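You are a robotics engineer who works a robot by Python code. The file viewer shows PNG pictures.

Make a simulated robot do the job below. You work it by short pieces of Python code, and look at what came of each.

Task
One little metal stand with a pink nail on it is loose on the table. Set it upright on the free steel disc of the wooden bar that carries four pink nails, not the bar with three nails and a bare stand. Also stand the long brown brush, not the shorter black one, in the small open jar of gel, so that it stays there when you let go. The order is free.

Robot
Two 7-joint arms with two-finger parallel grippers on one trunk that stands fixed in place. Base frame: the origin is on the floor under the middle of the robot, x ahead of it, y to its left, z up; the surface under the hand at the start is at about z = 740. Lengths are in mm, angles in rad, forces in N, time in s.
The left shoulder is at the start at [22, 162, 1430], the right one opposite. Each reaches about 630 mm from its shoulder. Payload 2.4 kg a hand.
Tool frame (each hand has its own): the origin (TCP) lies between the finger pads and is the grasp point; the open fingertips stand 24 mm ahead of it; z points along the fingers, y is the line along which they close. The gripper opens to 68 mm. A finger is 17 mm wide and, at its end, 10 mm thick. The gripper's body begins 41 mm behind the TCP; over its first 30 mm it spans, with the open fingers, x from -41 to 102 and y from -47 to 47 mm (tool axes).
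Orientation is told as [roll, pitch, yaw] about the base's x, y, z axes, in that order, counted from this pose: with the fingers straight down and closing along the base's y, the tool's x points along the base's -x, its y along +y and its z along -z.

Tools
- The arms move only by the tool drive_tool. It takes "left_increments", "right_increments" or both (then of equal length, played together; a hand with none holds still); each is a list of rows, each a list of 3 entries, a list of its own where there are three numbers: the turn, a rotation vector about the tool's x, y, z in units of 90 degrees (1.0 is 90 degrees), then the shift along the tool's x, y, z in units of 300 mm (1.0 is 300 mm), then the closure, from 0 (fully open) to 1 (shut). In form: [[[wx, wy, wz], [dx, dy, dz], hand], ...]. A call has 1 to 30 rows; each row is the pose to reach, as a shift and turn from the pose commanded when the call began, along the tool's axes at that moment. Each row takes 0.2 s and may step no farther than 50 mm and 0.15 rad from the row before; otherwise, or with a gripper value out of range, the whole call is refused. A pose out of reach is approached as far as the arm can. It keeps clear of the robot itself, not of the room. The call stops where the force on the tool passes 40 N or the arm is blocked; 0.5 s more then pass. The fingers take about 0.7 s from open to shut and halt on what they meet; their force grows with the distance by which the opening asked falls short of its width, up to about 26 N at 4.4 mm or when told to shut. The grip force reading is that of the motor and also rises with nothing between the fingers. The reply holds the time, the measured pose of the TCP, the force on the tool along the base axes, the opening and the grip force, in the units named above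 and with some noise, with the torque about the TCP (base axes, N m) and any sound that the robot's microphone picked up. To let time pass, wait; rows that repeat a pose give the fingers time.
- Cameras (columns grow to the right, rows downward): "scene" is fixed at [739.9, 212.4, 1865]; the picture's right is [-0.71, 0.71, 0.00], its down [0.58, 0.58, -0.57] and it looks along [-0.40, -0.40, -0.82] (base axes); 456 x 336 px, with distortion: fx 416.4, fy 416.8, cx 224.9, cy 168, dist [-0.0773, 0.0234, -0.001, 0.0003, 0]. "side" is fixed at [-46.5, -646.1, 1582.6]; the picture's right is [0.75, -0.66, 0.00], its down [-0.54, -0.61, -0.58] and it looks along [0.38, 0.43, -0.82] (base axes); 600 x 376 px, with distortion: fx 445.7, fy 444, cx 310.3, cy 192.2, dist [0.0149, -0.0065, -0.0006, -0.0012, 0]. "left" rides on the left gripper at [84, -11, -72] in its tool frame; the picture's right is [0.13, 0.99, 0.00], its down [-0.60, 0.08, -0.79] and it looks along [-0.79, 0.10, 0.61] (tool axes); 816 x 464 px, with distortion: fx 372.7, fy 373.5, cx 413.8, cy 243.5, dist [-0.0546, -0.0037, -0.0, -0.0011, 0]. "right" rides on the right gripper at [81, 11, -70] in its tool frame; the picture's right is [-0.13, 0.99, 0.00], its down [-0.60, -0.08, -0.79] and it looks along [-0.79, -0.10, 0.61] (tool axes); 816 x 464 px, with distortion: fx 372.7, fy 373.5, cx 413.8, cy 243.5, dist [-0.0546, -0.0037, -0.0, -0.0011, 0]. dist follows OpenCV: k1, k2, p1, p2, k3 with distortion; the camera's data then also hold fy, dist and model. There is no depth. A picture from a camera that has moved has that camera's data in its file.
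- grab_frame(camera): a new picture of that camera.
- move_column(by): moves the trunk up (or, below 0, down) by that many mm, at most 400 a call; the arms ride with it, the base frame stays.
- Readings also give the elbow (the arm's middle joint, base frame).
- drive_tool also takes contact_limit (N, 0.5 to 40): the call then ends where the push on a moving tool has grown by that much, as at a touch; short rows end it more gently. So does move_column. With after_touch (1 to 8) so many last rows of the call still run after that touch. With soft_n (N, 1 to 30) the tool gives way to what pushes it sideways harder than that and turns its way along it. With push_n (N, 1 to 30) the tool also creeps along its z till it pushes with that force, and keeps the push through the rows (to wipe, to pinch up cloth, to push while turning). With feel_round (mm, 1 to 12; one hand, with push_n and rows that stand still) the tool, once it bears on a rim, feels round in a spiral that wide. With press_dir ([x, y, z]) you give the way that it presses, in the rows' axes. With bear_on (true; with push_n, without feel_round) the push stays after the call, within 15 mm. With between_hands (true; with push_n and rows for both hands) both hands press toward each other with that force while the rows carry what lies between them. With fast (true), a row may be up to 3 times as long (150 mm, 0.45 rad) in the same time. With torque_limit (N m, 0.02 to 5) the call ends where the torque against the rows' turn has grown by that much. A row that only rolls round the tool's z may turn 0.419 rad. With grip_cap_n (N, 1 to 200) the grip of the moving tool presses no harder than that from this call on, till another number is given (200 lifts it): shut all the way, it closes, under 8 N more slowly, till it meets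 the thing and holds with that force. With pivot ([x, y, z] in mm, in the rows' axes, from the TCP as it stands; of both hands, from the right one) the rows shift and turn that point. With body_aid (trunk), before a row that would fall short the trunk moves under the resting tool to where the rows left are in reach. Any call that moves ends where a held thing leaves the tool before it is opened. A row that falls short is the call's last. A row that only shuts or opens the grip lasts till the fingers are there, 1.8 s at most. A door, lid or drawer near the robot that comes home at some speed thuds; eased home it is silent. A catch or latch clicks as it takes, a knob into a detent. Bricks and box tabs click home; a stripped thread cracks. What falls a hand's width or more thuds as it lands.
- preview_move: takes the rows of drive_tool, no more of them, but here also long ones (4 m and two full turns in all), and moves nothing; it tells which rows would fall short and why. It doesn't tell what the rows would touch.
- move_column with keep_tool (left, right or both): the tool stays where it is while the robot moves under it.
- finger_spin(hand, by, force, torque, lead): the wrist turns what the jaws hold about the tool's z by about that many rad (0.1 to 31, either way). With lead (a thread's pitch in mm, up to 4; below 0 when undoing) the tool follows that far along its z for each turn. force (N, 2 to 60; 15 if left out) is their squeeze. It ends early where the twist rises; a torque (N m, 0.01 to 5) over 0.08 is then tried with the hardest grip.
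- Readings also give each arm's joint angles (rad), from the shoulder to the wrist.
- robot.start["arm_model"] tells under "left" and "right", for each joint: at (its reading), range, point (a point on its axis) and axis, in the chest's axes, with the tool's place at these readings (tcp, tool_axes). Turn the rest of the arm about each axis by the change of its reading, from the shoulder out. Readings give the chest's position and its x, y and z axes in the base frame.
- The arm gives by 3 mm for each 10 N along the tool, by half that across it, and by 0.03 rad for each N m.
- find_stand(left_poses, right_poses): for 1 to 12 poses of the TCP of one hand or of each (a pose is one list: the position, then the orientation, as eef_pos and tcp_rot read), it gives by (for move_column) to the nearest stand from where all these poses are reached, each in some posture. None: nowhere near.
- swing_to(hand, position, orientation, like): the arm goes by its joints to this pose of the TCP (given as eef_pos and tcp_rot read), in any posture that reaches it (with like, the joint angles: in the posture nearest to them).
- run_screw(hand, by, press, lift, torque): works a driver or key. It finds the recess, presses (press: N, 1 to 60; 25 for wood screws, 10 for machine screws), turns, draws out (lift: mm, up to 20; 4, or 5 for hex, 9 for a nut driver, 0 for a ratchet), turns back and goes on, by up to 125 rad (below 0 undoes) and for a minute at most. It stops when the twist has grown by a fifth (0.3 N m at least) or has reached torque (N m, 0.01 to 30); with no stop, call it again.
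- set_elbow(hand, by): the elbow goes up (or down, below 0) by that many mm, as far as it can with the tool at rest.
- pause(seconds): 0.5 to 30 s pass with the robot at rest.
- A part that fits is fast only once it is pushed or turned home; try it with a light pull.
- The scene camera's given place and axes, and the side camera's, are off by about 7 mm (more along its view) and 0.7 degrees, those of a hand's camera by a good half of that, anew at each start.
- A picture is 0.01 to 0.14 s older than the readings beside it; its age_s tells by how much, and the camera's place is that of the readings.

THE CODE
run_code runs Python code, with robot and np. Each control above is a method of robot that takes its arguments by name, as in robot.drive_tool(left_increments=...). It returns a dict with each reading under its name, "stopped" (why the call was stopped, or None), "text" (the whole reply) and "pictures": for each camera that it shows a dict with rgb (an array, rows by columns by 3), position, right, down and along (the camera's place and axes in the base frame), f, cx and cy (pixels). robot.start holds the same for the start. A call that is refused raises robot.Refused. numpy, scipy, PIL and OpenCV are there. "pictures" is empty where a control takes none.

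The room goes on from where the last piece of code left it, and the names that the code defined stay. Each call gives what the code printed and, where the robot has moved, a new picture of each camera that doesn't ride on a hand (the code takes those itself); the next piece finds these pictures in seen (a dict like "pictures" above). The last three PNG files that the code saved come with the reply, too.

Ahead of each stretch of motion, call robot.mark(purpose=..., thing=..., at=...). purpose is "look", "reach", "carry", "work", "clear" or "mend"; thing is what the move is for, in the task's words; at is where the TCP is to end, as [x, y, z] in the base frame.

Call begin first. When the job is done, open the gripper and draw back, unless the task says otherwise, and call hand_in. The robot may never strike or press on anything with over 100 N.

Request:
begin()

```text
The code runs in /workdir/runs/start0.
time: 0.0
left_eef_pos: [226.2, -5.1, 1102.4]
left_tcp_rot: [0.003, 0.001, 0.0]
left_force: [-0.3, -0.4, 0.2]
left_ft_torque: [0.02, -0.04, 0.01]
left_opening: 68.1
left_grip_force: 0.2
left_joint angles: [0.208, 0.054, -0.815, 1.92, 0.201, -2.012, 0.888]
left_elbow: [87.6, 156.7, 1197.5]
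right_eef_pos: [217.9, -245.8, 1065.7]
right_tcp_rot: [0.001, 0.0, 0.001]
right_force: [0.1, 0.2, -0.6]
right_ft_torque: [0.0, 0.05, 0.0]
right_opening: 68.0
right_grip_force: 0.1
right_joint angles: [-0.215, 0.749, -0.183, 2.028, 0.656, -1.583, 0.433]
right_elbow: [6.5, -322.3, 1247.4]
trunk travel left (down, up): [-642.0, 207.0]
chest position: [4.9, -2.6, 1428.4]
chest axes: [[1.0, 0.0002, -0.0087], [-0.0002, 1.0, 0.0016], [0.0087, -0.0016, 1.0]]
at 0 s; pictures: scene, side
```

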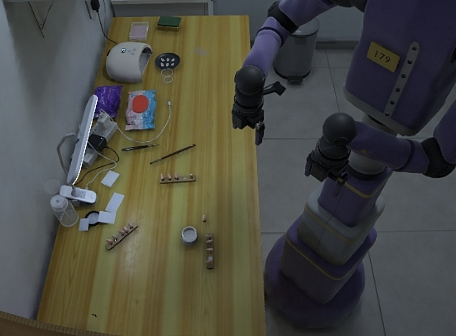

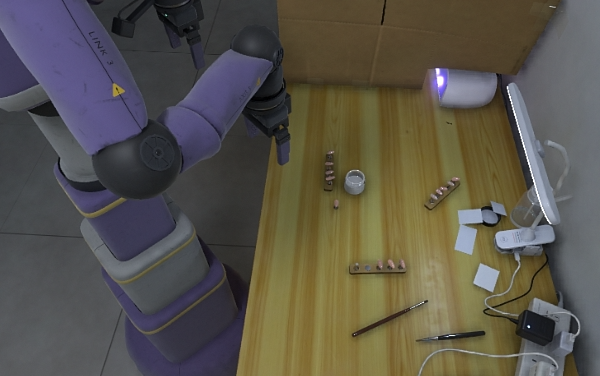

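```python
import cv2, json
from PIL import Image
print({k:v for k,v in robot.start.items() if k not in ('pictures','text')})
P={}
for c in ['scene','side','left','right']:
    r=robot.grab_frame(camera=c)
    P[c]=r['pictures'][c]
    print(c,{k:v for k,v in P[c].items() if k!='rgb'})
def save(im,name,s=1,box=None):
    if box is not None:
        im=im[box[1]:box[3],box[0]:box[2]]
    if s!=1: im=cv2.resize(im,None,fx=s,fy=s,interpolation=cv2.INTER_CUBIC)
    Image.fromarray(im).save(name)
save(P['side']['rgb'],'a.png',5,(290,130,520,360))
save(P['left']['rgb'],'b.png',1.5)
save(P['right']['rgb'],'c.png',1.5)
```

```text
{'stopped': None, 'time': 0.0, 'left_eef_pos': [226.2, -5.1, 1102.4], 'left_tcp_rot': [0.003, 0.001, 0.0], 'left_force': [-0.3, -0.4, 0.2], 'left_ft_torque': [0.02, -0.04, 0.01], 'left_opening': 68.1, 'left_grip_force': 0.2, 'left_joint angles': [0.208, 0.054, -0.815, 1.92, 0.201, -2.012, 0.888], 'left_elbow': [87.6, 156.7, 1197.5], 'right_eef_pos': [217.9, -245.8, 1065.7], 'right_tcp_rot': [0.001, 0.0, 0.001], 'right_force': [0.1, 0.2, -0.6], 'right_ft_torque': [0.0, 0.05, 0.0], 'right_opening': 68.0, 'right_grip_force': 0.1, 'right_joint angles': [-0.215, 0.749, -0.183, 2.028, 0.656, -1.583, 0.433], 'right_elbow': [6.5, -322.3, 1247.4], 'trunk travel left (down, up)': [-642.0, 207.0], 'chest position': [4.9, -2.6, 1428.4], 'chest axes': [[1.0, 0.0002, -0.0087], [-0.0002, 1.0, 0.0016], [0.0087, -0.0016, 1.0]], 'arm_model': {'left': {'at': [0.20735, 0.05376, -0.81489, 1.91986, 0.20141, -2.01149, 0.88785], 'range': [[-1.15192, 2.96706], [-0.40143, 2.56563], [-2.56563, 2.56563], [0.03491, 2.51327], [-2.86234, 2.86234], [-2.00713, 2.00713], [-3.00197, 3.00197]], 'point': [[16.7, 103.4, 0.1], [16.7, 164.6, 0.0], [31.6, 168.3, -70.1], [84.2, 158.0, -230.8],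 [135.4, 103.3, -223.3], [220.6, -1.9, -158.3], [221.1, -2.0, -213.3]], 'axis': [[0.0, -1.0, 0.0016], [0.9781, 0.0003, 0.2081], [-0.2078, -0.0521, 0.9768], [-0.7041, -0.6852, -0.1863], [-0.567, 0.7005, -0.4334], [-0.7754, -0.6315, -0.0062], [-0.0095, 0.0019, 1.0]], 'slides': [False, False, False, False, False, False, False], 'tcp': [222.1, -2.2, -324.2], 'tool_axes': [[-1.0, -0.0005, -0.0095], [-0.0005, 1.0, -0.0019], [0.0095, -0.0019, -1.0]]}, 'right': {'at': [-0.21537, 0.74822, -0.18343, 2.0286, 0.65694, -1.58354, 0.43319], 'range': [[-1.15192, 2.96706], [-0.40143, 2.56563], [-2.56563, 2.56563], [0.03491, 2.51327], [-2.86234, 2.86234], [-2.00713, 2.00713], [-3.00197, 3.00197]], 'point': [[16.7, -98.8, 0.5], [16.7, -159.9, 0.6], [5.6, -208.8, -50.8], [4.1, -319.4, -179.2], [75.4, -304.2, -198.3], [211.5, -241.0, -195.2], [212.1, -241.2, -250.2]], 'axis': [[0.0, -1.0, 0.0016], [-0.9774, 0.0004, 0.2115], [-0.155, -0.6815, -0.7152], [0.3198, -0.7196, 0.6163], [0.907, 0.4207, 0.0206], [0.4206, -0.9072, 0.0073], [0.0103, -0.0033, -0.9999]], 'slides': [False, False, False, False, False, False, False], 'tcp': [213.2, -241.5, -361.2], 'tool_axes': [[-0.9999, -0.001, -0.0103], [-0.0009, 1.0, -0.0033], [0.0103, -0.0033, -0.9999]]}}}
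scene {'position': array([ 739.9,  212.4, 1865. ]), 'right': array([-0.7057,  0.7085,  0.    ]), 'down': array([ 0.5834,  0.5811, -0.5675]), 'along': array([-0.402 , -0.4005, -0.8234]), 'f': 416.4, 'cx': 224.9, 'cy': 168.0, 'fy': 416.8, 'dist': array([-0.0773,  0.0234, -0.001 ,  0.0003,  0.    ]), 'model': 'radial', 'age_s': 0.053}
side {'position': array([ -46.5, -646.1, 1582.6]), 'right': array([ 0.749 , -0.6626,  0.    ]), 'down': array([-0.541 , -0.6116, -0.5773]), 'along': array([ 0.3825,  0.4324, -0.8165]), 'f': 445.7, 'cx': 310.3, 'cy': 192.2, 'fy': 444.0, 'dist': array([ 0.0149, -0.0065, -0.0006, -0.0012,  0.    ]), 'model': 'radial', 'age_s': 0.041}
left {'position': array([ 141.8,  -16.1, 1172.4]), 'right': array([-0.1284,  0.9917,  0.0023]), 'down': array([0.6045, 0.0764, 0.793 ]), 'along': array([ 0.7862,  0.1031, -0.6093]), 'f': 372.7, 'cx': 413.8, 'cy': 243.5, 'fy': 373.5, 'dist': array([-0.0546, -0.0037, -0.    , -0.0011,  0.    ]), 'model': 'radial', 'age_s': 0.031}
right {'position': array([ 135.6, -233.7, 1133.3]), 'right': array([1.267e-01, 9.920e-01, 4.000e-04]), 'down': array([ 0.6048, -0.0776,  0.7926]), 'along': array([ 0.7862, -0.1002, -0.6097]), 'f': 372.7, 'cx': 413.8, 'cy': 243.5, 'fy': 373.5, 'dist': array([-0.0546, -0.0037, -0.    , -0.0011,  0.    ]), 'model': 'radial', 'age_s': 0.029}
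at 0 s; pictures: a.png, b.png, c.png
```

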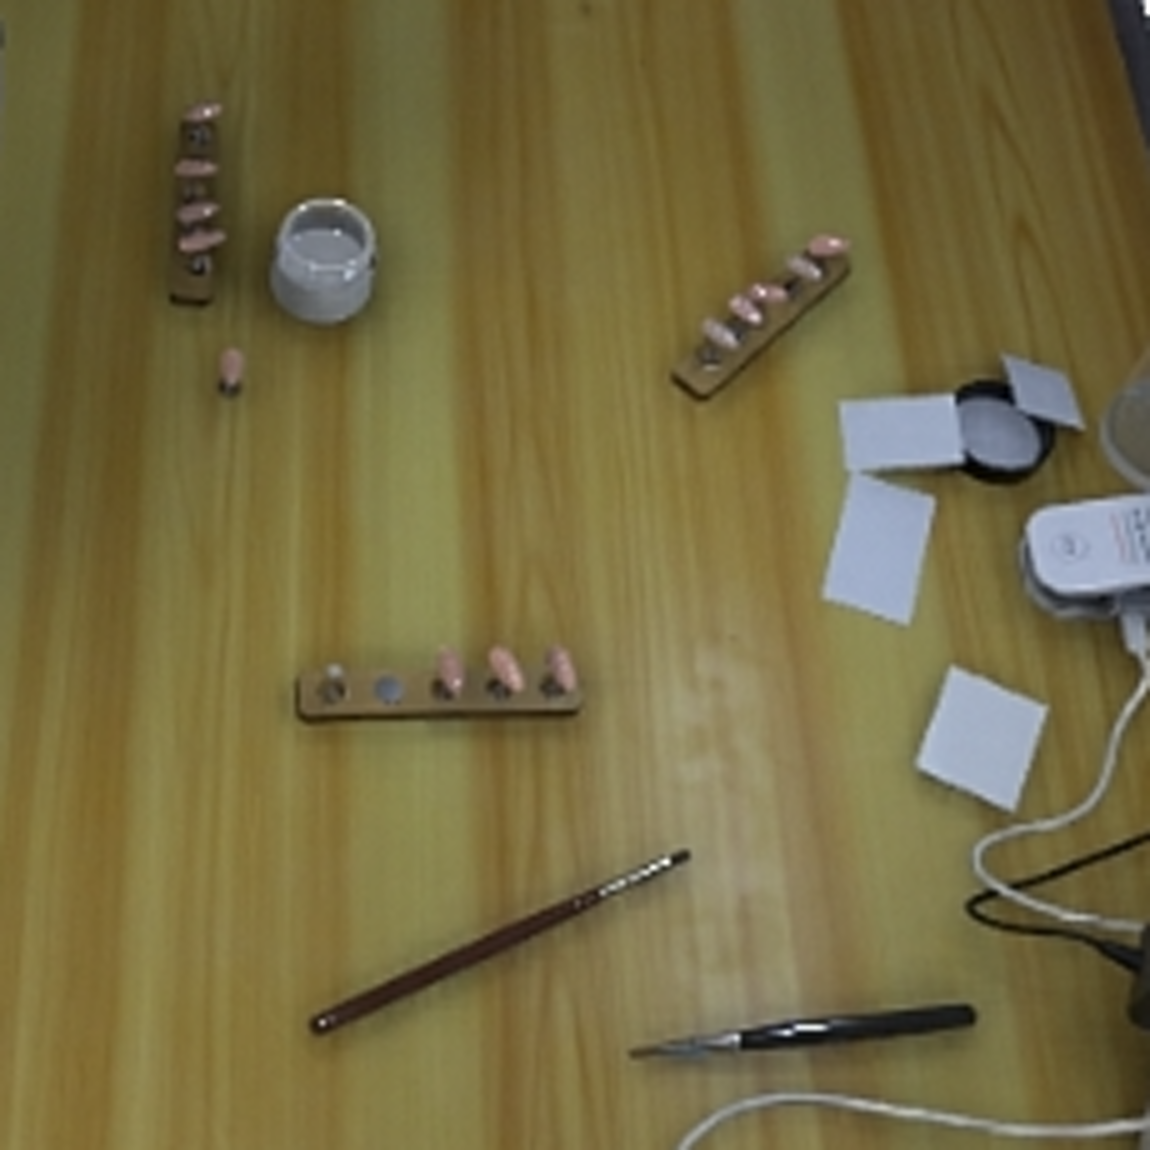

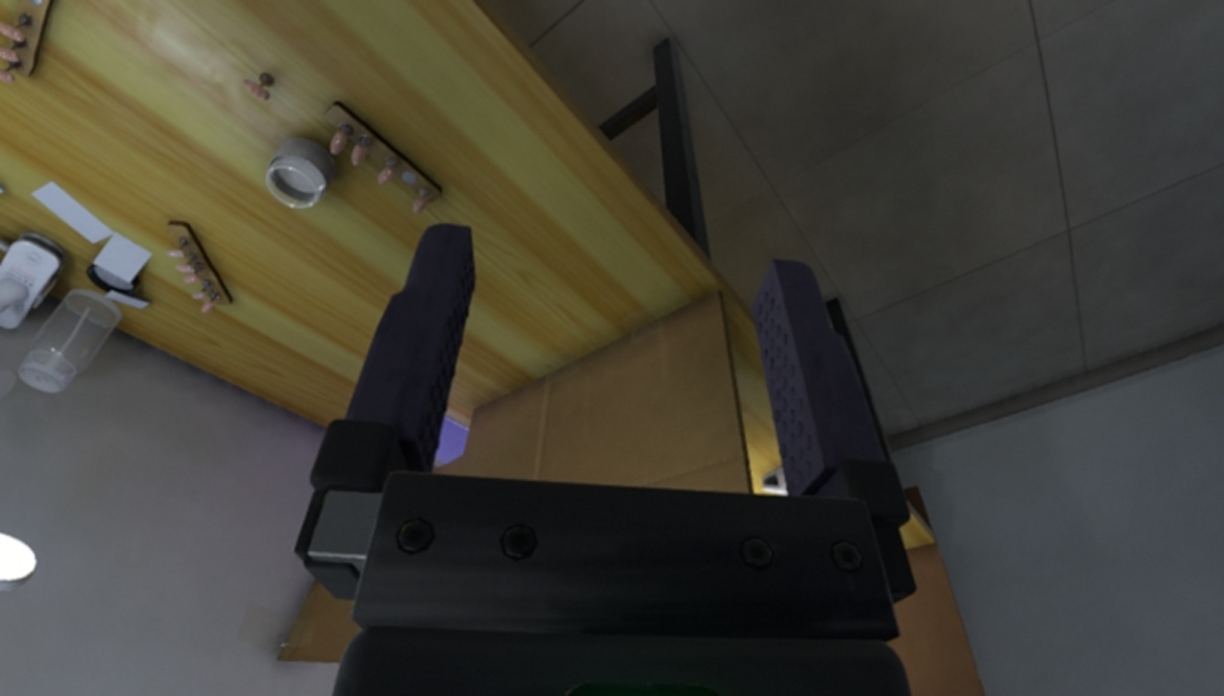

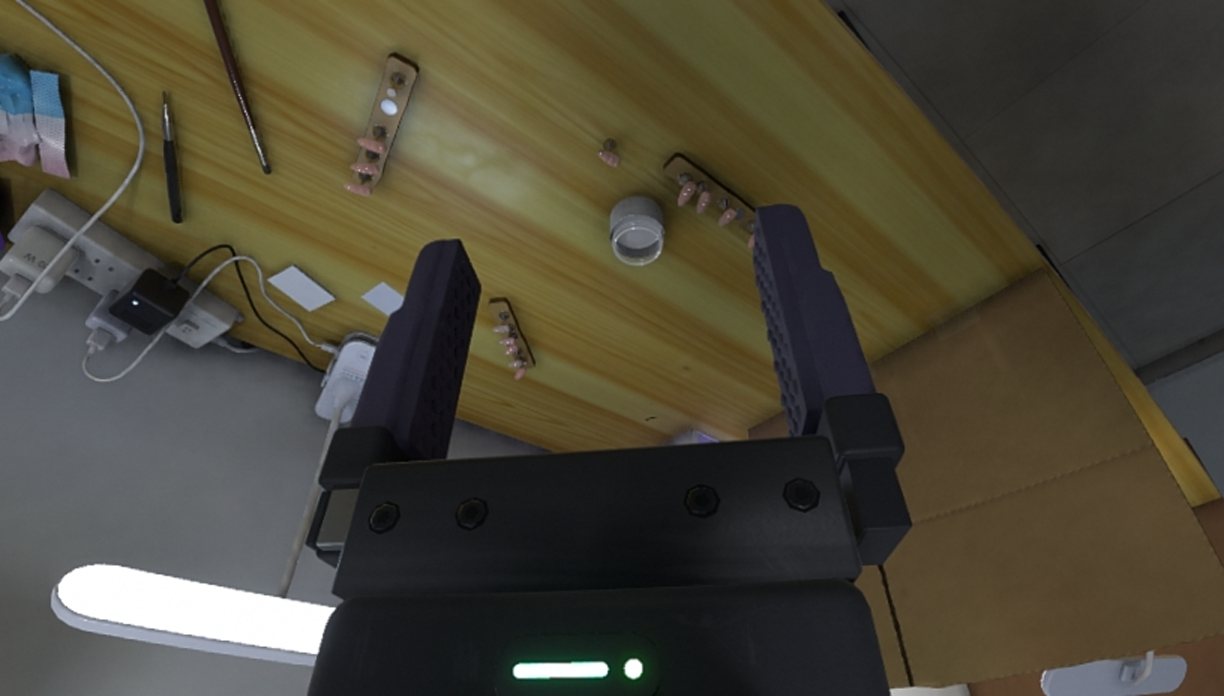

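```python
def ray(p,uv):
    K=np.array([[p['f'],0,p['cx']],[0,p['fy'],p['cy']],[0,0,1]])
    n=cv2.undistortPoints(np.array([[uv]],float),K,np.array(p['dist'],float))[0,0]
    d=p['right']*n[0]+p['down']*n[1]+p['along']
    return np.array(p['position'],float),d/np.linalg.norm(d)
def onz(p,uv,z):
    o,d=ray(p,uv); return o+d*(z-o[2])/d[2]
def proj(p,X):
    X=np.atleast_2d(np.array(X,float))-p['position']
    c=np.stack([X@p['right'],X@p['down'],X@p['along']],1)
    K=np.array([[p['f'],0,p['cx']],[0,p['fy'],p['cy']],[0,0,1]])
    return cv2.projectPoints(c,np.zeros(3),np.zeros(3),K,np.array(p['dist'],float))[0][:,0,:]
def tri(obs):
    A=np.zeros((3,3));b=np.zeros(3);rs=[]
    for p,uv in obs:
        o,d=ray(p,uv);M=np.eye(3)-np.outer(d,d);A+=M;b+=M@o;rs.append((o,d))
    X=np.linalg.solve(A,b)
    return X,[round(float(np.linalg.norm(np.cross(X-o,d))),1) for o,d in rs]
def zoom(p,box,s,name,grid=10,marks=None):
    im=p['rgb'] if isinstance(p,dict) else p
    x0,y0,x1,y1=box
    z=cv2.resize(im[y0:y1,x0:x1],None,fx=s,fy=s,interpolation=cv2.INTER_CUBIC).copy()
    for x in range((x0//grid+1)*grid,x1,grid):
        X=int((x-x0+.5)*s); cv2.line(z,(X,0),(X,10),(255,255,255),1); cv2.putText(z,str(x),(X-12,22),0,0.38,(255,255,255),1)
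        for y in range((y0//grid+1)*grid,y1,grid):
            cv2.circle(z,(X,int((y-y0+.5)*s)),1,(0,255,255),-1)
    for y in range((y0//grid+1)*grid,y1,grid):
        Y=int((y-y0+.5)*s); cv2.line(z,(0,Y),(10,Y),(255,255,255),1); cv2.putText(z,str(y),(12,Y+4),0,0.38,(255,255,255),1)
    if marks is not None:
        for u,v in marks: cv2.circle(z,(int((u-x0+.5)*s),int((v-y0+.5)*s)),2,(255,0,0),-1)
    Image.fromarray(z).save(name)
def avg(cam,n=6):
    ps=[robot.grab_frame(camera=cam)['pictures'][cam] for i in range(n)]
    p=dict(ps[-1]); p['rgb']=np.mean([q['rgb'].astype(float) for q in ps],0).round().astype(np.uint8)
    for k in ('position','right','down','along'): p[k]=np.mean([q[k] for q in ps],0)
    return p
P0={c:avg(c) for c in ['scene','side','left','right']}
np.set_printoptions(precision=2,suppress=True)
zoom(P0['left'],(150,35,310,155),8,'a.png')
zoom(P0['right'],(380,80,520,190),8,'b.png')
zoom(P0['scene'],(140,130,240,280),8,'c.png')
```

```text
at 0 s; pictures: a.png, b.png, c.png
```

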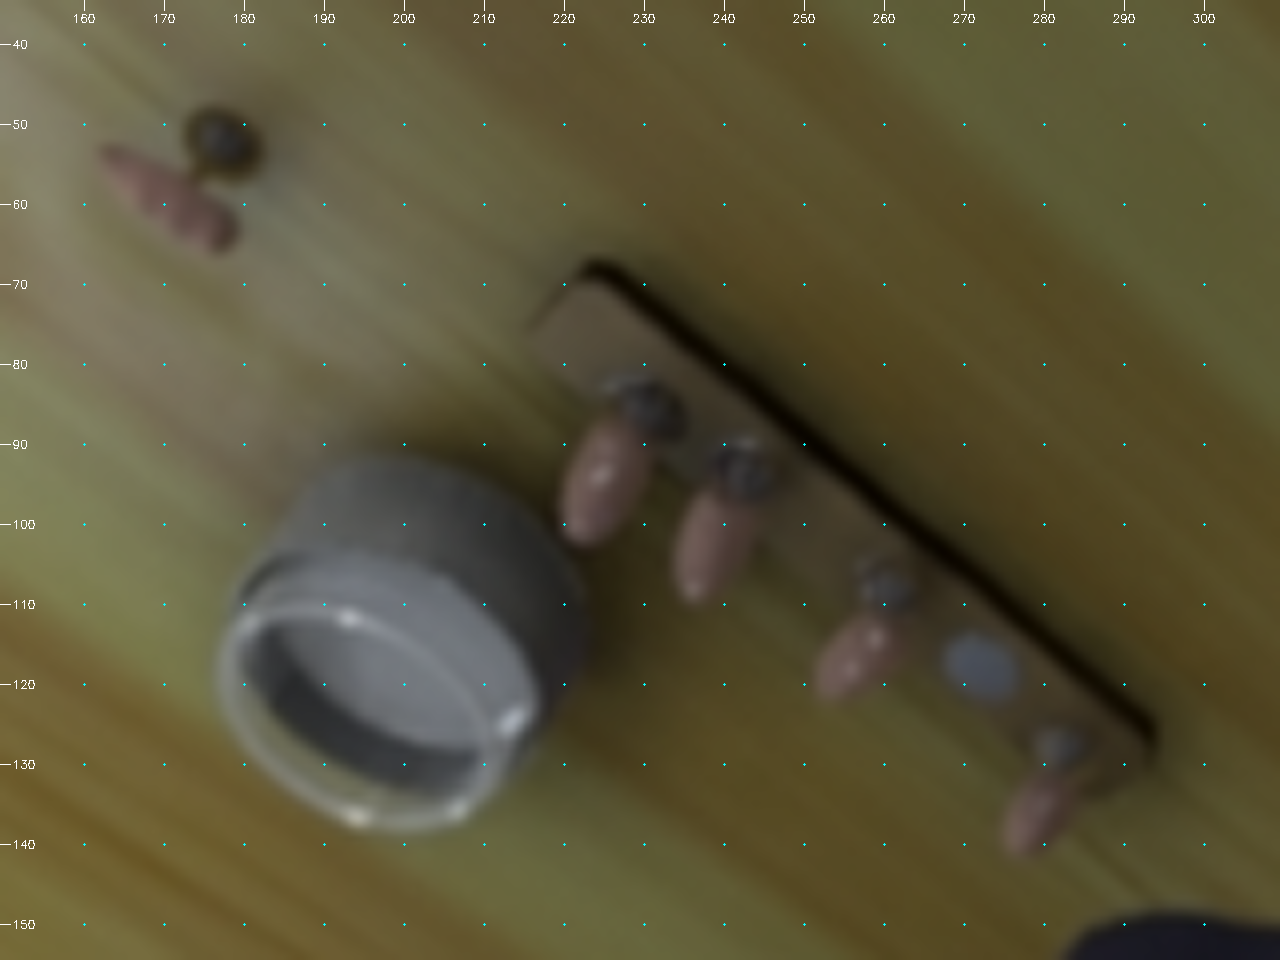

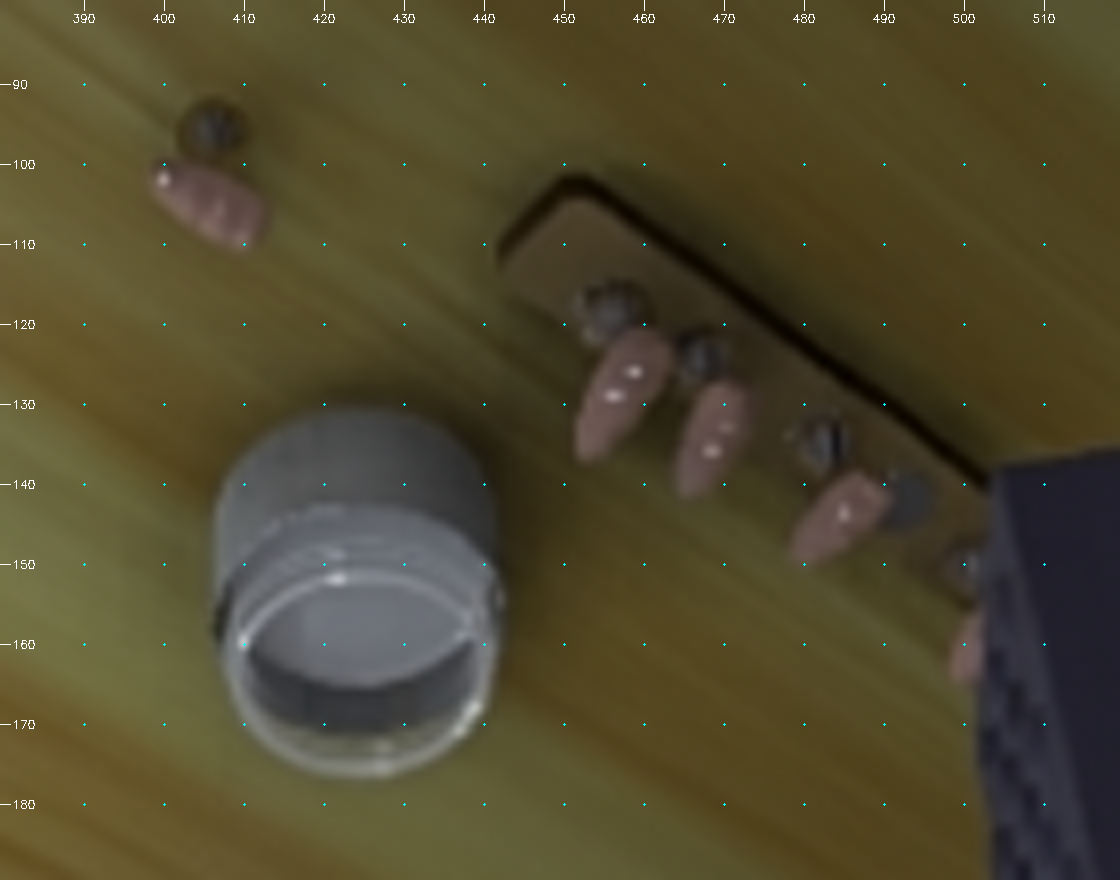

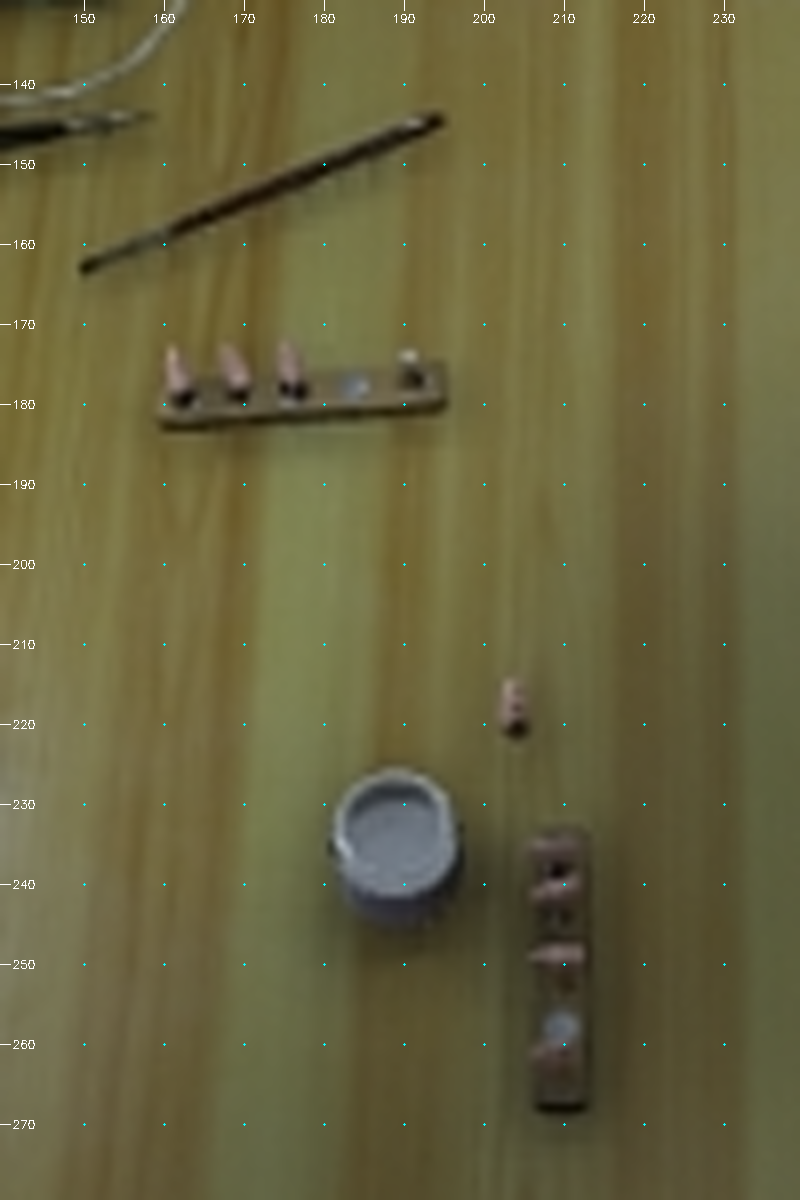

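```python
L,R,S,D=P0['left'],P0['right'],P0['scene'],P0['side']
sd=lambda x,y:(290+x/5-.5,130+y/5-.5)
pts={
'standbase':[(L,(177.5,52.3)),(R,(406.2,95.8)),(S,(204,220.3)),(D,sd(230,385))],
'nail':[(L,(170.7,59.3)),(R,(405.7,104.8)),(S,(203.7,216.8)),(D,sd(232,365))],
'disc':[(L,(272,118)),(R,(492.5,142)),(S,(209.7,257.7)),(D,sd(198,160))],
'jarrim':[(L,(194.5,124)),(R,(424.5,163.6)),(S,(189,233.3)),(D,sd(326,236))],
'st3':[(L,(260,108)),(R,(482.5,134.6))],
'n3':[(L,(256.8,116.5)),(R,(484.5,144.2)),(S,(209.2,248.7)),(D,sd(196,167))],
'n2':[(L,(238.7,102.5)),(R,(468.8,134.3)),(S,(209,240.5)),(D,sd(198,212))],
'n1':[(L,(225,94.7)),(R,(457.3,129)),(S,(208.7,235.3)),(D,sd(201,241))],
'n5':[(L,(279.5,136)),(S,(208.5,260.7)),(D,sd(203,112))],
}
for k,o in pts.items():
    print(k,tri(o),tri(o[:2]))
zoom(R,(90,0,300,160),6,'a.png')
zoom(D,(340,280,440,350),12,'b.png')
zoom(D,(310,140,380,220),14,'c.png')
```

```text
standbase (array([ 370.1 , -262.87,  731.28]), [6.4, 9.6, 14.5, 1.2]) (array([ 379.38, -273.84,  720.81]), [1.9, 1.9])
nail (array([ 369.23, -263.57,  750.46]), [5.9, 9.3, 13.9, 1.8]) (array([ 379.14, -274.19,  739.93]), [1.5, 1.5])
disc (array([ 445.26, -160.69,  738.14]), [7.4, 9.8, 14.6, 0.9]) (array([ 455.85, -169.06,  728.83]), [2.6, 2.6])
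jarrim (array([ 441.8 , -249.19,  769.64]), [7.7, 10.1, 15.9, 2.1]) (array([ 452.8 , -260.22,  761.83]), [2.1, 2.1])
st3 (array([ 441.66, -182.54,  729.45]), [2.4, 2.4]) (array([ 441.66, -182.54,  729.45]), [2.4, 2.4])
n3 (array([ 431.66, -174.  ,  757.26]), [6.8, 9.3, 13.2, 1.8]) (array([ 442.63, -182.14,  747.87]), [2.2, 2.2])
n2 (array([ 414.34, -193.33,  756.58]), [6.5, 9.2, 13.5, 1.8]) (array([ 425.  , -201.72,  747.32]), [1.8, 1.8])
n1 (array([ 403.83, -206.67,  757.61]), [7.1, 9.5, 14.6, 2.5]) (array([ 414.33, -215.69,  749.07]), [1.9, 1.9])
n5 (array([ 458.  , -146.21,  757.78]), [9.0, 10.4, 4.5]) (array([ 457.22, -142.24,  766.17]), [8.8, 8.8])
at 0 s; pictures: a.png, b.png, c.png
```

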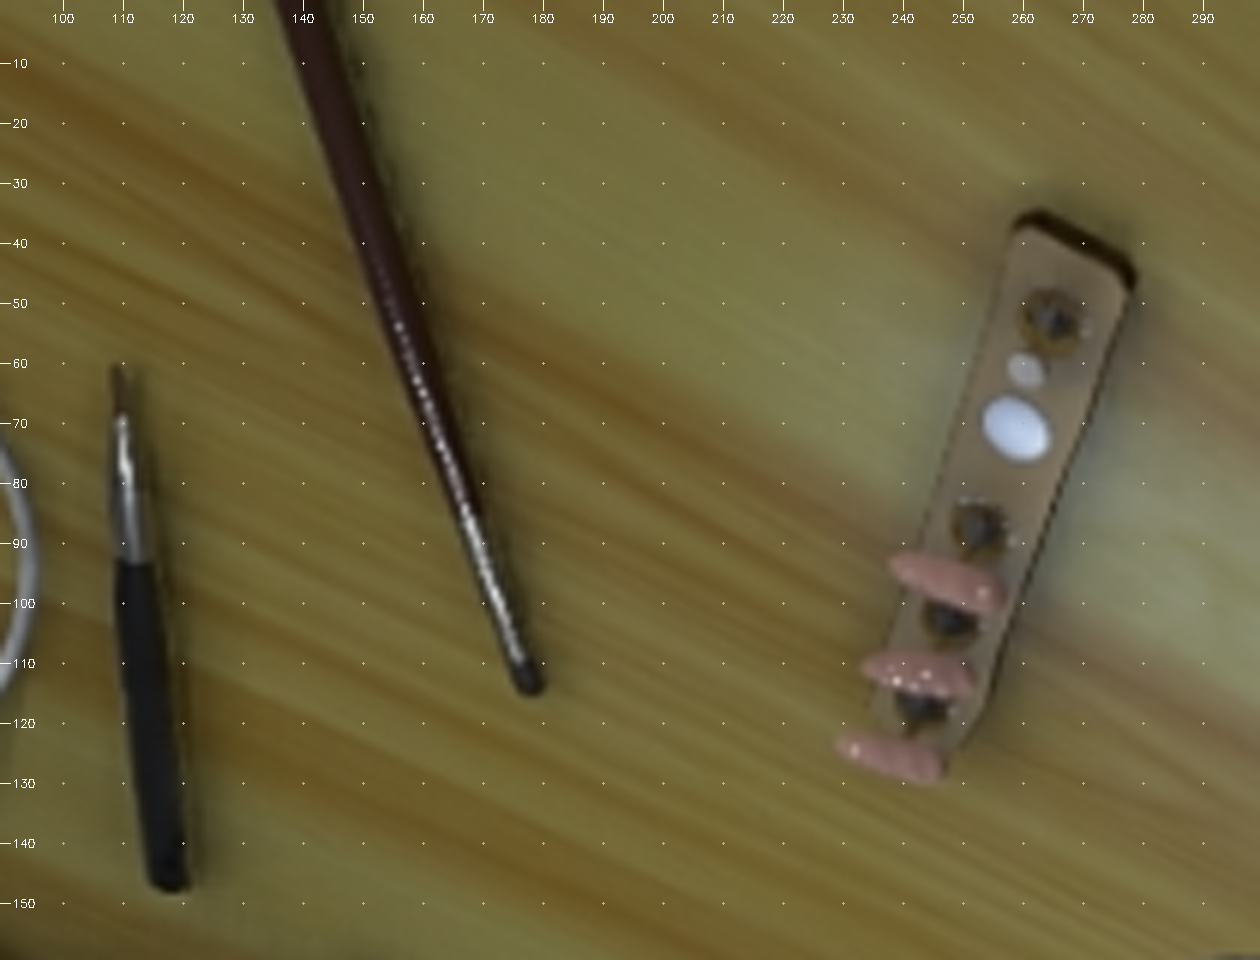

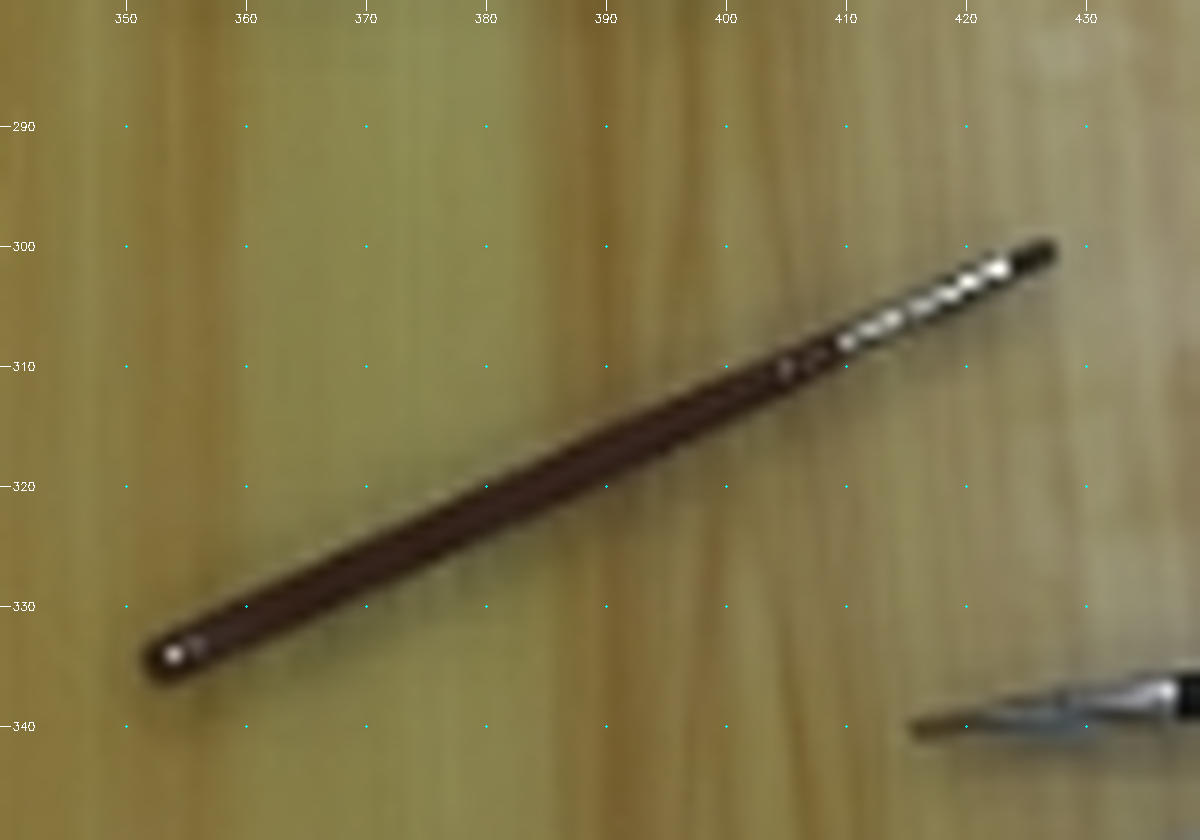

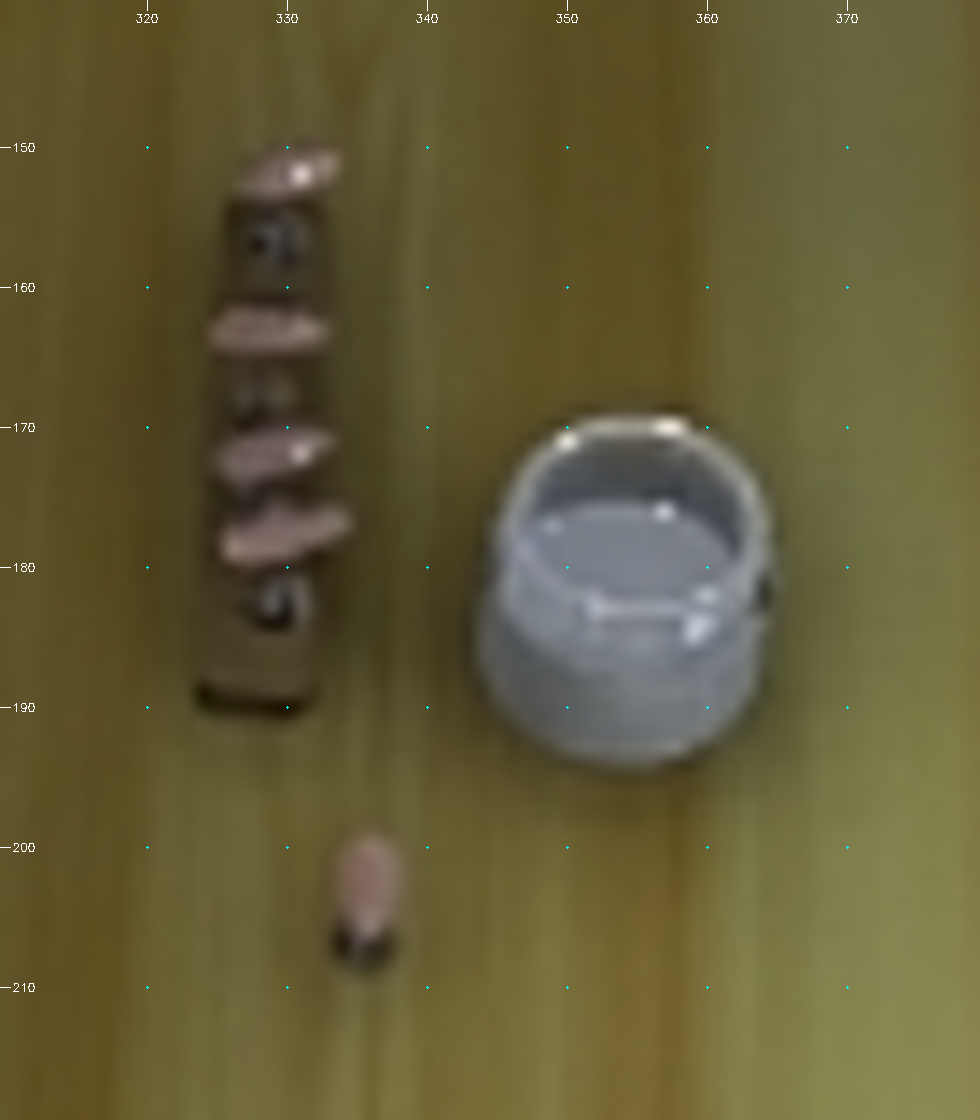

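```python
from scipy.spatial.transform import Rotation as Rot, Slerp
from scipy.optimize import least_squares
obs={
'standbase':dict(left=(177.5,52.3),right=(406.2,95.8),scene=(204,220.3),side=(335.5,206.7)),
'nail':dict(left=(170.7,59.3),right=(405.7,104.8),scene=(203.7,216.8),side=(335.9,202.6)),
'disc':dict(left=(272,118),right=(492.5,142),scene=(209.7,257.7)),
'jarrim':dict(left=(194.5,124),right=(424.5,163.6),scene=(189,233.3),side=(354.8,176.6)),
'n3':dict(left=(256.8,116.5),right=(484.5,144.2),scene=(209.2,248.7),side=(328.7,163)),
'n2':dict(left=(238.7,102.5),right=(468.8,134.3),scene=(209,240.5),side=(329,171.9)),
'n1':dict(left=(225,94.7),right=(457.3,129),scene=(208.7,235.3),side=(329.8,177.7)),
'n5':dict(left=(279.5,136),scene=(208.5,260.7),side=(330.2,151.9)),
'btip':dict(right=(178.2,114.5),scene=(149.7,163),side=(427.3,300.2)),
'bbutt':dict(scene=(194.7,144.3),side=(351.8,335)),
'disc2':dict(right=(259,70.8),scene=(183.8,177.6),side=sd(388,689)),
'bare':dict(right=(260.5,61),scene=(190.6,174),side=sd(334,671)),
'blk':dict(right=(109,60.5),scene=(158.5,144),side=(415.3,340.3)),
}
cams=['left','right','scene','side']
def adj(p,d):
    q=dict(p); Rm=Rot.from_rotvec(d[3:]).as_matrix()
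    q['position']=p['position']+d[:3]
    for k in('right','down','along'): q[k]=Rm@p[k]
    return q
names=list(obs)
X0=np.array([tri([(P0[c],uv) for c,uv in obs[n].items()])[0] for n in names])
def res(x):
    d=x[:24].reshape(4,6);X=x[24:].reshape(-1,3);r=[]
    for i,c in enumerate(cams):
        q=adj(P0[c],d[i]); s=(2.5,0.005) if i<2 else (5,0.008)
        r+=list(d[i,:3]/s[0])+list(d[i,3:]/s[1])
        for j,n in enumerate(names):
            if c in obs[n]: r+=list((proj(q,X[j])[0]-obs[n][c])/0.4)
    r.append((X[0,2]-742)/6)
    return np.array(r)
sol=least_squares(res,np.r_[np.zeros(24),X0.ravel()],x_scale='jac')
dC=sol.x[:24].reshape(4,6);print(dC[:,:3],np.degrees(dC[:,3:]),sol.cost)
W={n:x for n,x in zip(names,sol.x[24:].reshape(-1,3))}
for n in W: print(n,W[n])
Q={c:adj(P0[c],dC[i]) for i,c in enumerate(cams)}
zt=W['standbase'][2]-2
print('edge',[onz(Q['scene'],uv,zt) for uv in [(249,17),(257,170),(265,330)]])
print('box',[onz(Q['side'],uv,zt) for uv in [(285,83),(420,88)]])
print('lamp',tri([(Q['scene'],(94,96)),(Q['side'],(553,222))]),tri([(Q['scene'],(70,183)),(Q['side'],(511,84))]))
```

```text
[[-0.04 -0.91 -1.21]
 [-0.62  3.31  2.34]
 [ 0.44 -7.72 -0.03]
 [ 2.21 -1.9   2.18]] [[-0.12  0.23  0.17]
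 [ 0.14 -0.21  0.06]
 [-0.61 -0.32 -0.08]
 [-0.17 -0.21  0.01]] 22.486278496137288
standbase [ 373.47 -268.09  732.4 ]
nail [ 373.11 -268.52  751.07]
disc [ 447.87 -165.77  739.97]
jarrim [ 445.41 -254.63  771.66]
n3 [ 434.66 -178.58  759.16]
n2 [ 417.56 -197.78  758.46]
n1 [ 407.4  -211.44  759.61]
n5 [ 461.98 -154.22  758.65]
btip [ 356.33 -552.17  734.74]
bbutt [ 195.07 -502.52  734.36]
disc2 [ 316.16 -423.95  739.98]
bare [ 297.93 -408.76  758.27]
blk [ 278.87 -589.92  734.38]
edge [array([-468.74, -862.51,  730.4 ]), array([ 122.22, -278.22,  730.4 ]), array([485.44,  81.97, 730.4 ])]
box [array([557.39, 134.7 , 730.4 ]), array([ 830.07, -131.68,  730.4 ])]
lamp (array([ 427.52, -628.82, 1051.08]), [1.7, 1.7]) (array([ 631.15, -427.15, 1053.08]), [2.3, 2.3])
at 0 s; pictures: none, as the robot has not moved
```

```python
R0=np.diag([-1.,1,-1])
def Rof(rpy): return Rot.from_euler('xyz',rpy).as_matrix()@R0
def rpyof(Rm): return Rot.from_matrix(Rm@R0.T).as_euler('xyz')
def RY(yaw,pitch=0): return Rof([0,np.radians(pitch),np.radians(yaw)])
def pose(p,Rm): return [float(v) for v in list(p)+list(rpyof(Rm))]
print(RY(0,20))
ps={'stand':pose([373,-268,760],RY(46)),'disc':pose([448,-166,765],RY(46)),'discup':pose([448,-166,810],RY(46)),
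'brush':pose([255,-521,757],RY(-17,-20)),'brush0':pose([255,-521,757],RY(-17,0)),
'jar':pose([375,-233,830],RY(-17,28)),'jarup':pose([385,-236,880],RY(-17,40)),
'jarb':pose([445,-185,830],RY(-90,28)),'jarc':pose([445,-325,830],RY(90,28)),'jard':pose([395,-305,830],RY(45,28))}
for k,v in ps.items():
    print(k,robot.find_stand(right_poses=[v])['text'])
print(robot.find_stand(right_poses=[ps[k] for k in ['stand','disc','discup','brush']])['text'])
print(robot.find_stand(right_poses=[ps[k] for k in ['stand','disc','discup','brush','jar','jarup']])['text'])
```

```text
[[-0.94  0.   -0.34]
 [ 0.    1.    0.  ]
 [ 0.34  0.   -0.94]]
stand by: -400.0
disc by: -500.0
discup by: -500.0
brush by: -500.0
brush0 by: -500.0
jar by: -500.0
jarup by: None
jarb by: -500.0
jarc by: -500.0
jard by: -500.0
by: -500.0
by: None
at 0 s; pictures: scene, side
```

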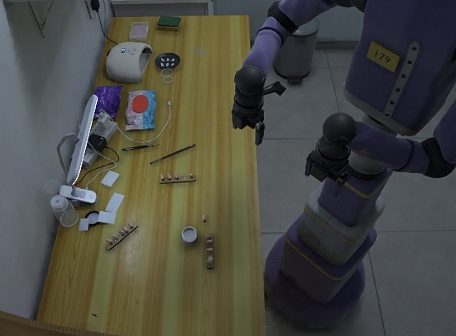

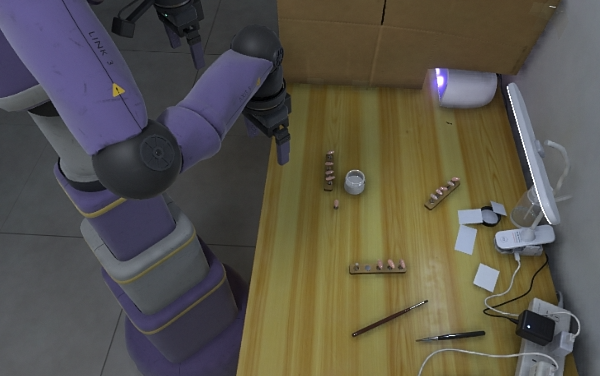

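```python
AM=robot.start['arm_model']
def fk(q,side='right'):
    m=AM[side];Rm=np.eye(3);t=np.zeros(3);pts=[]
    for i in range(7):
        p=np.array(m['point'][i]);a=np.array(m['axis'][i]);a=a/np.linalg.norm(a)
        pts.append(Rm@p+t)
        Ri=cv2.Rodrigues(a*(q[i]-m['at'][i]))[0]
        t=t+Rm@(p-Ri@p);Rm=Rm@Ri
    return Rm@np.array(m['tcp'])+t,Rm@np.array(m['tool_axes']).T,np.array(pts)
def ik(p,Rm,cp,cR,q0,side='right',mg=0.03):
    rg=np.array(AM[side]['range']);pc=cR.T@(np.array(p)-cp);Rc=cR.T@Rm
    def f(q):
        a,b,_=fk(q,side)
        return np.r_[a-pc,200*cv2.Rodrigues(Rc.T@b)[0].ravel(),0.3*(q-q0)]
    s=least_squares(f,np.clip(q0,rg[:,0]+mg+1e-3,rg[:,1]-mg-1e-3),bounds=(rg[:,0]+mg,rg[:,1]-mg))
    return s.x,np.linalg.norm(s.fun[:6]),cR@fk(s.x,side)[2][3]+cp
q0=np.array(robot.start['right_joint angles'])
for by in(-300,-350,-400,-450,-500):
    print(by)
    for k,v in ps.items():
        q,e,el=ik(v[:3],Rof(v[3:]),np.array([4.9,-2.6,1428+by]),np.eye(3),q0)
        print('  ',k,q,round(e,1),el)
for z in (1300,1200,1100,1000,900,800):
    print(z,[(x,robot.find_stand(right_poses=[pose([x,-162,z],RY(0,-90))])['by']) for x in (560,600,630,660,700,750,800)])
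```

```text
-300
   stand [ 0.61  0.61 -0.63  1.11  0.81 -1.44 -0.63] 0.0 [ 156.64 -287.1   973.15]
   disc [ 1.04  0.06 -0.54  0.23  0.52 -1.22 -0.75] 5.6 [ 239.67 -164.29 1026.78]
   discup [ 0.96  0.17 -0.55  0.64  0.54 -1.51 -0.63] 0.0 [ 229.92 -190.33 1011.31]
   brush [ 0.05  0.9   0.21  0.83  1.06 -0.99 -0.48] 0.0 [  54.78 -353.39  985.82]
   brush0 [ 0.68  0.89 -0.26  0.23  0.93 -1.16 -0.59] 9.4 [ 139.69 -343.89 1023.34]
   jar [ 1.12  0.24 -0.38  0.23  0.52 -1.83  0.14] 0.5 [ 243.53 -211.13 1049.18]
   jarup [ 1.29  0.32 -1.26  0.23  1.42 -1.98  0.21] 23.4 [ 249.67 -213.96 1071.47]
   jarb [ 1.02  0.24 -0.08  0.42  0.68 -1.55  1.35] 0.0 [ 233.74 -217.48 1029.1 ]
   jarc [ 1.04  0.37 -0.77  0.53  0.34 -1.44 -1.48] 0.0 [ 229.54 -231.35 1028.85]
   jard [ 1.13  0.26 -0.63  0.26  0.32 -1.65 -0.87] 0.1 [ 243.07 -209.9  1047.16]
-350
   stand [ 0.62  0.67 -0.55  1.31  0.83 -1.62 -0.57] 0.0 [ 153.27 -300.8   932.09]
   disc [ 0.96  0.18 -0.56  0.68  0.55 -1.54 -0.62] 0.0 [ 229.41 -192.75  961.01]
   discup [ 1.03  0.3  -0.75  0.88  0.78 -1.66 -0.49] 0.0 [ 231.77 -217.39  974.95]
   brush [-0.14  1.    0.31  1.1   1.11 -1.11 -0.3 ] 0.0 [  29.6  -368.92  955.11]
   brush0 [ 0.51  0.98 -0.05  0.59  0.86 -1.42 -0.45] 0.0 [ 110.25 -360.11  973.64]
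   jar [ 1.13  0.49 -0.94  0.71  1.22 -1.98  0.44] 0.0 [ 228.39 -256.74  999.33]
   jarup [ 1.52  0.28 -2.52  0.23  2.62 -1.98  0.15] 15.8 [ 254.04 -215.13 1045.07]
   jarb [ 0.96  0.27 -0.07  0.76  0.71 -1.78  1.51] 0.0 [ 226.17 -224.3   967.88]
   jarc [ 1.15  0.54 -1.09  0.81  0.66 -1.6  -1.37] 0.0 [ 225.02 -265.92 1002.09]
   jard [ 1.06  0.42 -0.68  0.72  0.44 -1.96 -0.79] 0.0 [ 228.17 -246.2   987.76]
-400
   stand [ 0.68  0.74 -0.54  1.44  0.91 -1.77 -0.5 ] 0.0 [ 157.1  -313.17  898.73]
   disc [ 1.03  0.31 -0.75  0.89  0.78 -1.68 -0.48] 0.0 [ 232.07 -218.42  926.12]
   discup [ 1.07  0.31 -0.66  0.99  0.74 -1.84 -0.47] 0.0 [ 236.25 -220.91  936.72]
   brush [-0.23  1.04  0.5   1.26  1.09 -1.28 -0.23] 0.0 [  19.54 -375.68  916.92]
   brush0 [ 0.4   1.05  0.1   0.85  0.86 -1.61 -0.36] 0.0 [  91.25 -370.89  930.38]
   jar [ 1.33  0.6  -1.28  0.85  1.58 -1.98  0.56] 0.0 [ 228.54 -277.93  986.41]
   jarup [ 1.71  0.35 -2.54  0.45  2.63 -1.98  0.24] 14.9 [ 252.06 -230.84 1040.47]
   jarb [ 1.02  0.33 -0.18  0.89  0.86 -1.89  1.65] 0.0 [ 228.87 -236.63  931.28]
   jarc [ 1.26  0.61 -1.14  0.93  0.74 -1.73 -1.36] 0.0 [ 225.14 -279.58  975.75]
   jard [ 1.32  0.59 -1.25  0.85  1.03 -1.98 -0.61] 0.0 [ 229.47 -275.46  984.34]
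-450
   stand [ 0.76  0.74 -0.47  1.51  0.93 -1.94 -0.48] 0.0 [ 165.8  -314.95  860.73]
   disc [ 1.12  0.36 -0.77  1.    0.86 -1.81 -0.42] 0.0 [ 237.68 -228.64  895.78]
   discup [ 1.18  0.33 -0.67  1.03  0.81 -1.95 -0.43] 0.0 [ 243.9  -224.58  910.36]
   brush [-0.41  1.18  0.63  1.35  1.23 -1.32 -0.14] 0.0 [  10.54 -389.99  900.8 ]
   brush0 [ 0.4   1.18  0.04  0.97  1.01 -1.72 -0.27] 0.0 [  81.12 -383.75  904.89]
   jar [ 1.57  0.64 -1.58  0.89  1.84 -1.98  0.6 ] 0.0 [ 229.08 -284.48  978.  ]
   jarup [ 1.9   0.41 -2.54  0.64  2.63 -1.98  0.32] 22.1 [ 241.97 -243.75 1031.14]
   jarb [ 1.14  0.42 -0.35  0.93  1.07 -1.93  1.78] 0.0 [ 233.84 -251.21  907.8 ]
   jarc [ 1.29  0.59 -0.95  0.97  0.61 -1.89 -1.46] 0.0 [ 228.57 -277.88  936.45]
   jard [ 1.57  0.63 -1.59  0.9   1.33 -1.98 -0.57] 0.0 [ 230.26 -282.44  979.06]
-500
   stand [ 0.96  0.84 -0.64  1.54  1.13 -1.98 -0.38] 0.0 [ 174.19 -330.7   848.92]
   disc [ 1.18  0.32 -0.63  1.03  0.78 -1.98 -0.45] 0.0 [ 244.71 -222.19  860.89]
   discup [ 1.37  0.38 -0.86  1.    1.04 -1.98 -0.37] 0.0 [ 249.94 -233.39  900.97]
   brush [-0.2   1.14  0.73  1.4   1.09 -1.61 -0.17] 0.0 [  24.82 -387.61  843.52]
   brush0 [ 0.52  1.25 -0.01  1.01  1.04 -1.84 -0.25] 0.0 [  81.93 -389.57  876.38]
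   jar [ 1.82  0.6  -1.92  0.85  2.12 -1.98  0.56] 0.0 [ 228.32 -277.61  972.66]
   jarup [ 2.06  0.45 -2.54  0.77  2.63 -1.98  0.39] 35.6 [ 227.17 -253.01 1015.03]
   jarb [ 1.29  0.45 -0.47  0.89  1.2  -1.98  1.86] 0.0 [ 239.87 -256.65  890.9 ]
   jarc [ 1.43  0.58 -0.99  0.93  0.64 -1.98 -1.51] 0.0 [ 233.43 -275.92  914.86]
   jard [ 1.81  0.6  -1.88  0.86  1.56 -1.98 -0.61] 0.0 [ 229.5  -276.22  970.71]
code6:25: UserWarning: Gimbal lock detected. Setting third angle to zero since it is not possible to uniquely determine all angles.
  print(z,[(x,robot.find_stand(right_poses=[pose([x,-162,z],RY(0,-90))])['by']) for x in (560,600,630,660,700,750,800)])
1300 [(560, -100.0), (600, -100.0), (630, -200.0), (660, None), (700, None), (750, None), (800, None)]
1200 [(560, -200.0), (600, -300.0), (630, -300.0), (660, None), (700, None), (750, None), (800, None)]
1100 [(560, -300.0), (600, -400.0), (630, -400.0), (660, None), (700, None), (750, None), (800, None)]
1000 [(560, -400.0), (600, -500.0), (630, -500.0), (660, -500.0), (700, None), (750, None), (800, None)]
900 [(560, -400.0), (600, -500.0), (630, -600.0), (660, -600.0), (700, -600.0), (750, None), (800, None)]
800 [(560, -500.0), (600, -600.0), (630, -600.0), (660, -600.0), (700, -600.0), (750, None), (800, None)]
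at 0 s; pictures: scene, side
```

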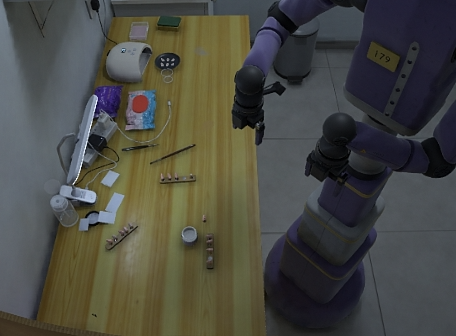

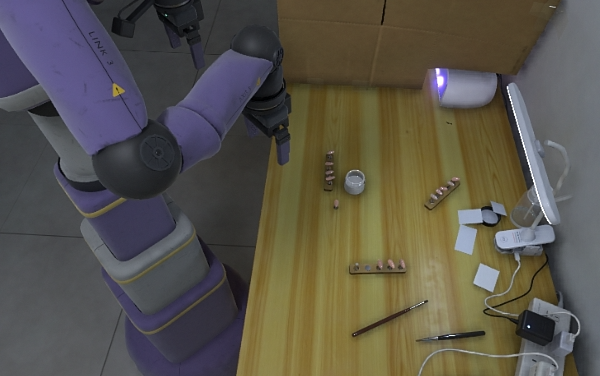

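```python
for by in(-300,-350,-380,-400):
    print(by,ik([218,-246,846],RY(0),np.array([4.9,-2.6,1428+by]),np.eye(3),q0))
    print(by,ik([355,-287,820],RY(46),np.array([4.9,-2.6,1428+by]),np.eye(3),q0))
robot.mark(purpose='reach',thing='loose metal stand with a pink nail',at=[218,-246,846])
r=robot.move_column(by=-220);print(r['text'])
H1=avg('right');save(H1['rgb'],'a.png',1.5)
HL1=avg('left');save(HL1['rgb'],'b.png',1.5)
```

```text
-300 (array([-0.16,  0.87, -0.05,  2.26,  0.88, -1.83,  0.56]), np.float64(0.000674875735570732), array([  22.83, -344.08,  970.64]))
-300 (array([ 0.55,  0.78, -0.52,  1.42,  0.9 , -1.63, -0.56]), np.float64(0.0013505394789225553), array([ 135.43, -321.36,  988.12]))
-350 (array([-0.06,  0.95,  0.01,  2.36,  1.08, -1.96,  0.67]), np.float64(0.0005125974755870773), array([  40.18, -357.98,  939.43]))
-350 (array([ 0.61,  0.83, -0.48,  1.53,  0.96, -1.79, -0.51]), np.float64(0.0012393099066892916), array([ 139.57, -330.36,  952.77]))
-380 (array([ 0.04,  1.07,  0.01,  2.4 ,  1.25, -1.97,  0.77]), np.float64(0.0005959879161206983), array([  52.17, -372.27,  934.63]))
-380 (array([ 0.66,  0.82, -0.42,  1.58,  0.97, -1.9 , -0.5 ]), np.float64(0.000897163378137501), array([ 144.8 , -330.95,  928.71]))
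-400 (array([ 0.11,  1.13,  0.  ,  2.41,  1.36, -1.98,  0.82]), np.float64(0.0007023785617747409), array([  59.63, -378.66,  929.84]))
-400 (array([ 0.7 ,  0.83, -0.41,  1.6 ,  0.99, -1.96, -0.48]), np.float64(0.0006101828411247323), array([ 149.29, -331.81,  914.78]))
time: 3.2
left_eef_pos: [226.7, -5.4, 882.4]
left_tcp_rot: [0.003, 0.001, 0.0]
left_force: [0.8, 0.3, 0.1]
left_ft_torque: [0.04, 0.02, -0.01]
left_opening: 68.1
left_grip_force: 0.0
left_joint angles: [0.274, 0.105, -0.885, 1.969, 0.26, -2.016, 0.983]
left_elbow: [101.6, 165.1, 977.5]
right_eef_pos: [216.2, -244.6, 845.3]
right_tcp_rot: [0.001, 0.002, 0.001]
right_force: [-0.3, -0.5, -0.3]
right_ft_torque: [-0.01, -0.04, -0.01]
right_opening: 68.0
right_grip_force: 0.0
right_joint angles: [-0.209, 0.836, -0.22, 2.077, 0.698, -1.525, 0.51]
right_elbow: [16.2, -335.2, 1043.9]
trunk travel left (down, up): [-422.0, 427.0]
chest position: [16.3, -2.1, 1208.0]
chest axes: [[0.9984, 0.0001, -0.057], [0.0, 1.0, 0.0016], [0.057, -0.0016, 0.9984]]
at 3 s; pictures: scene, side, a.png, b.png
```

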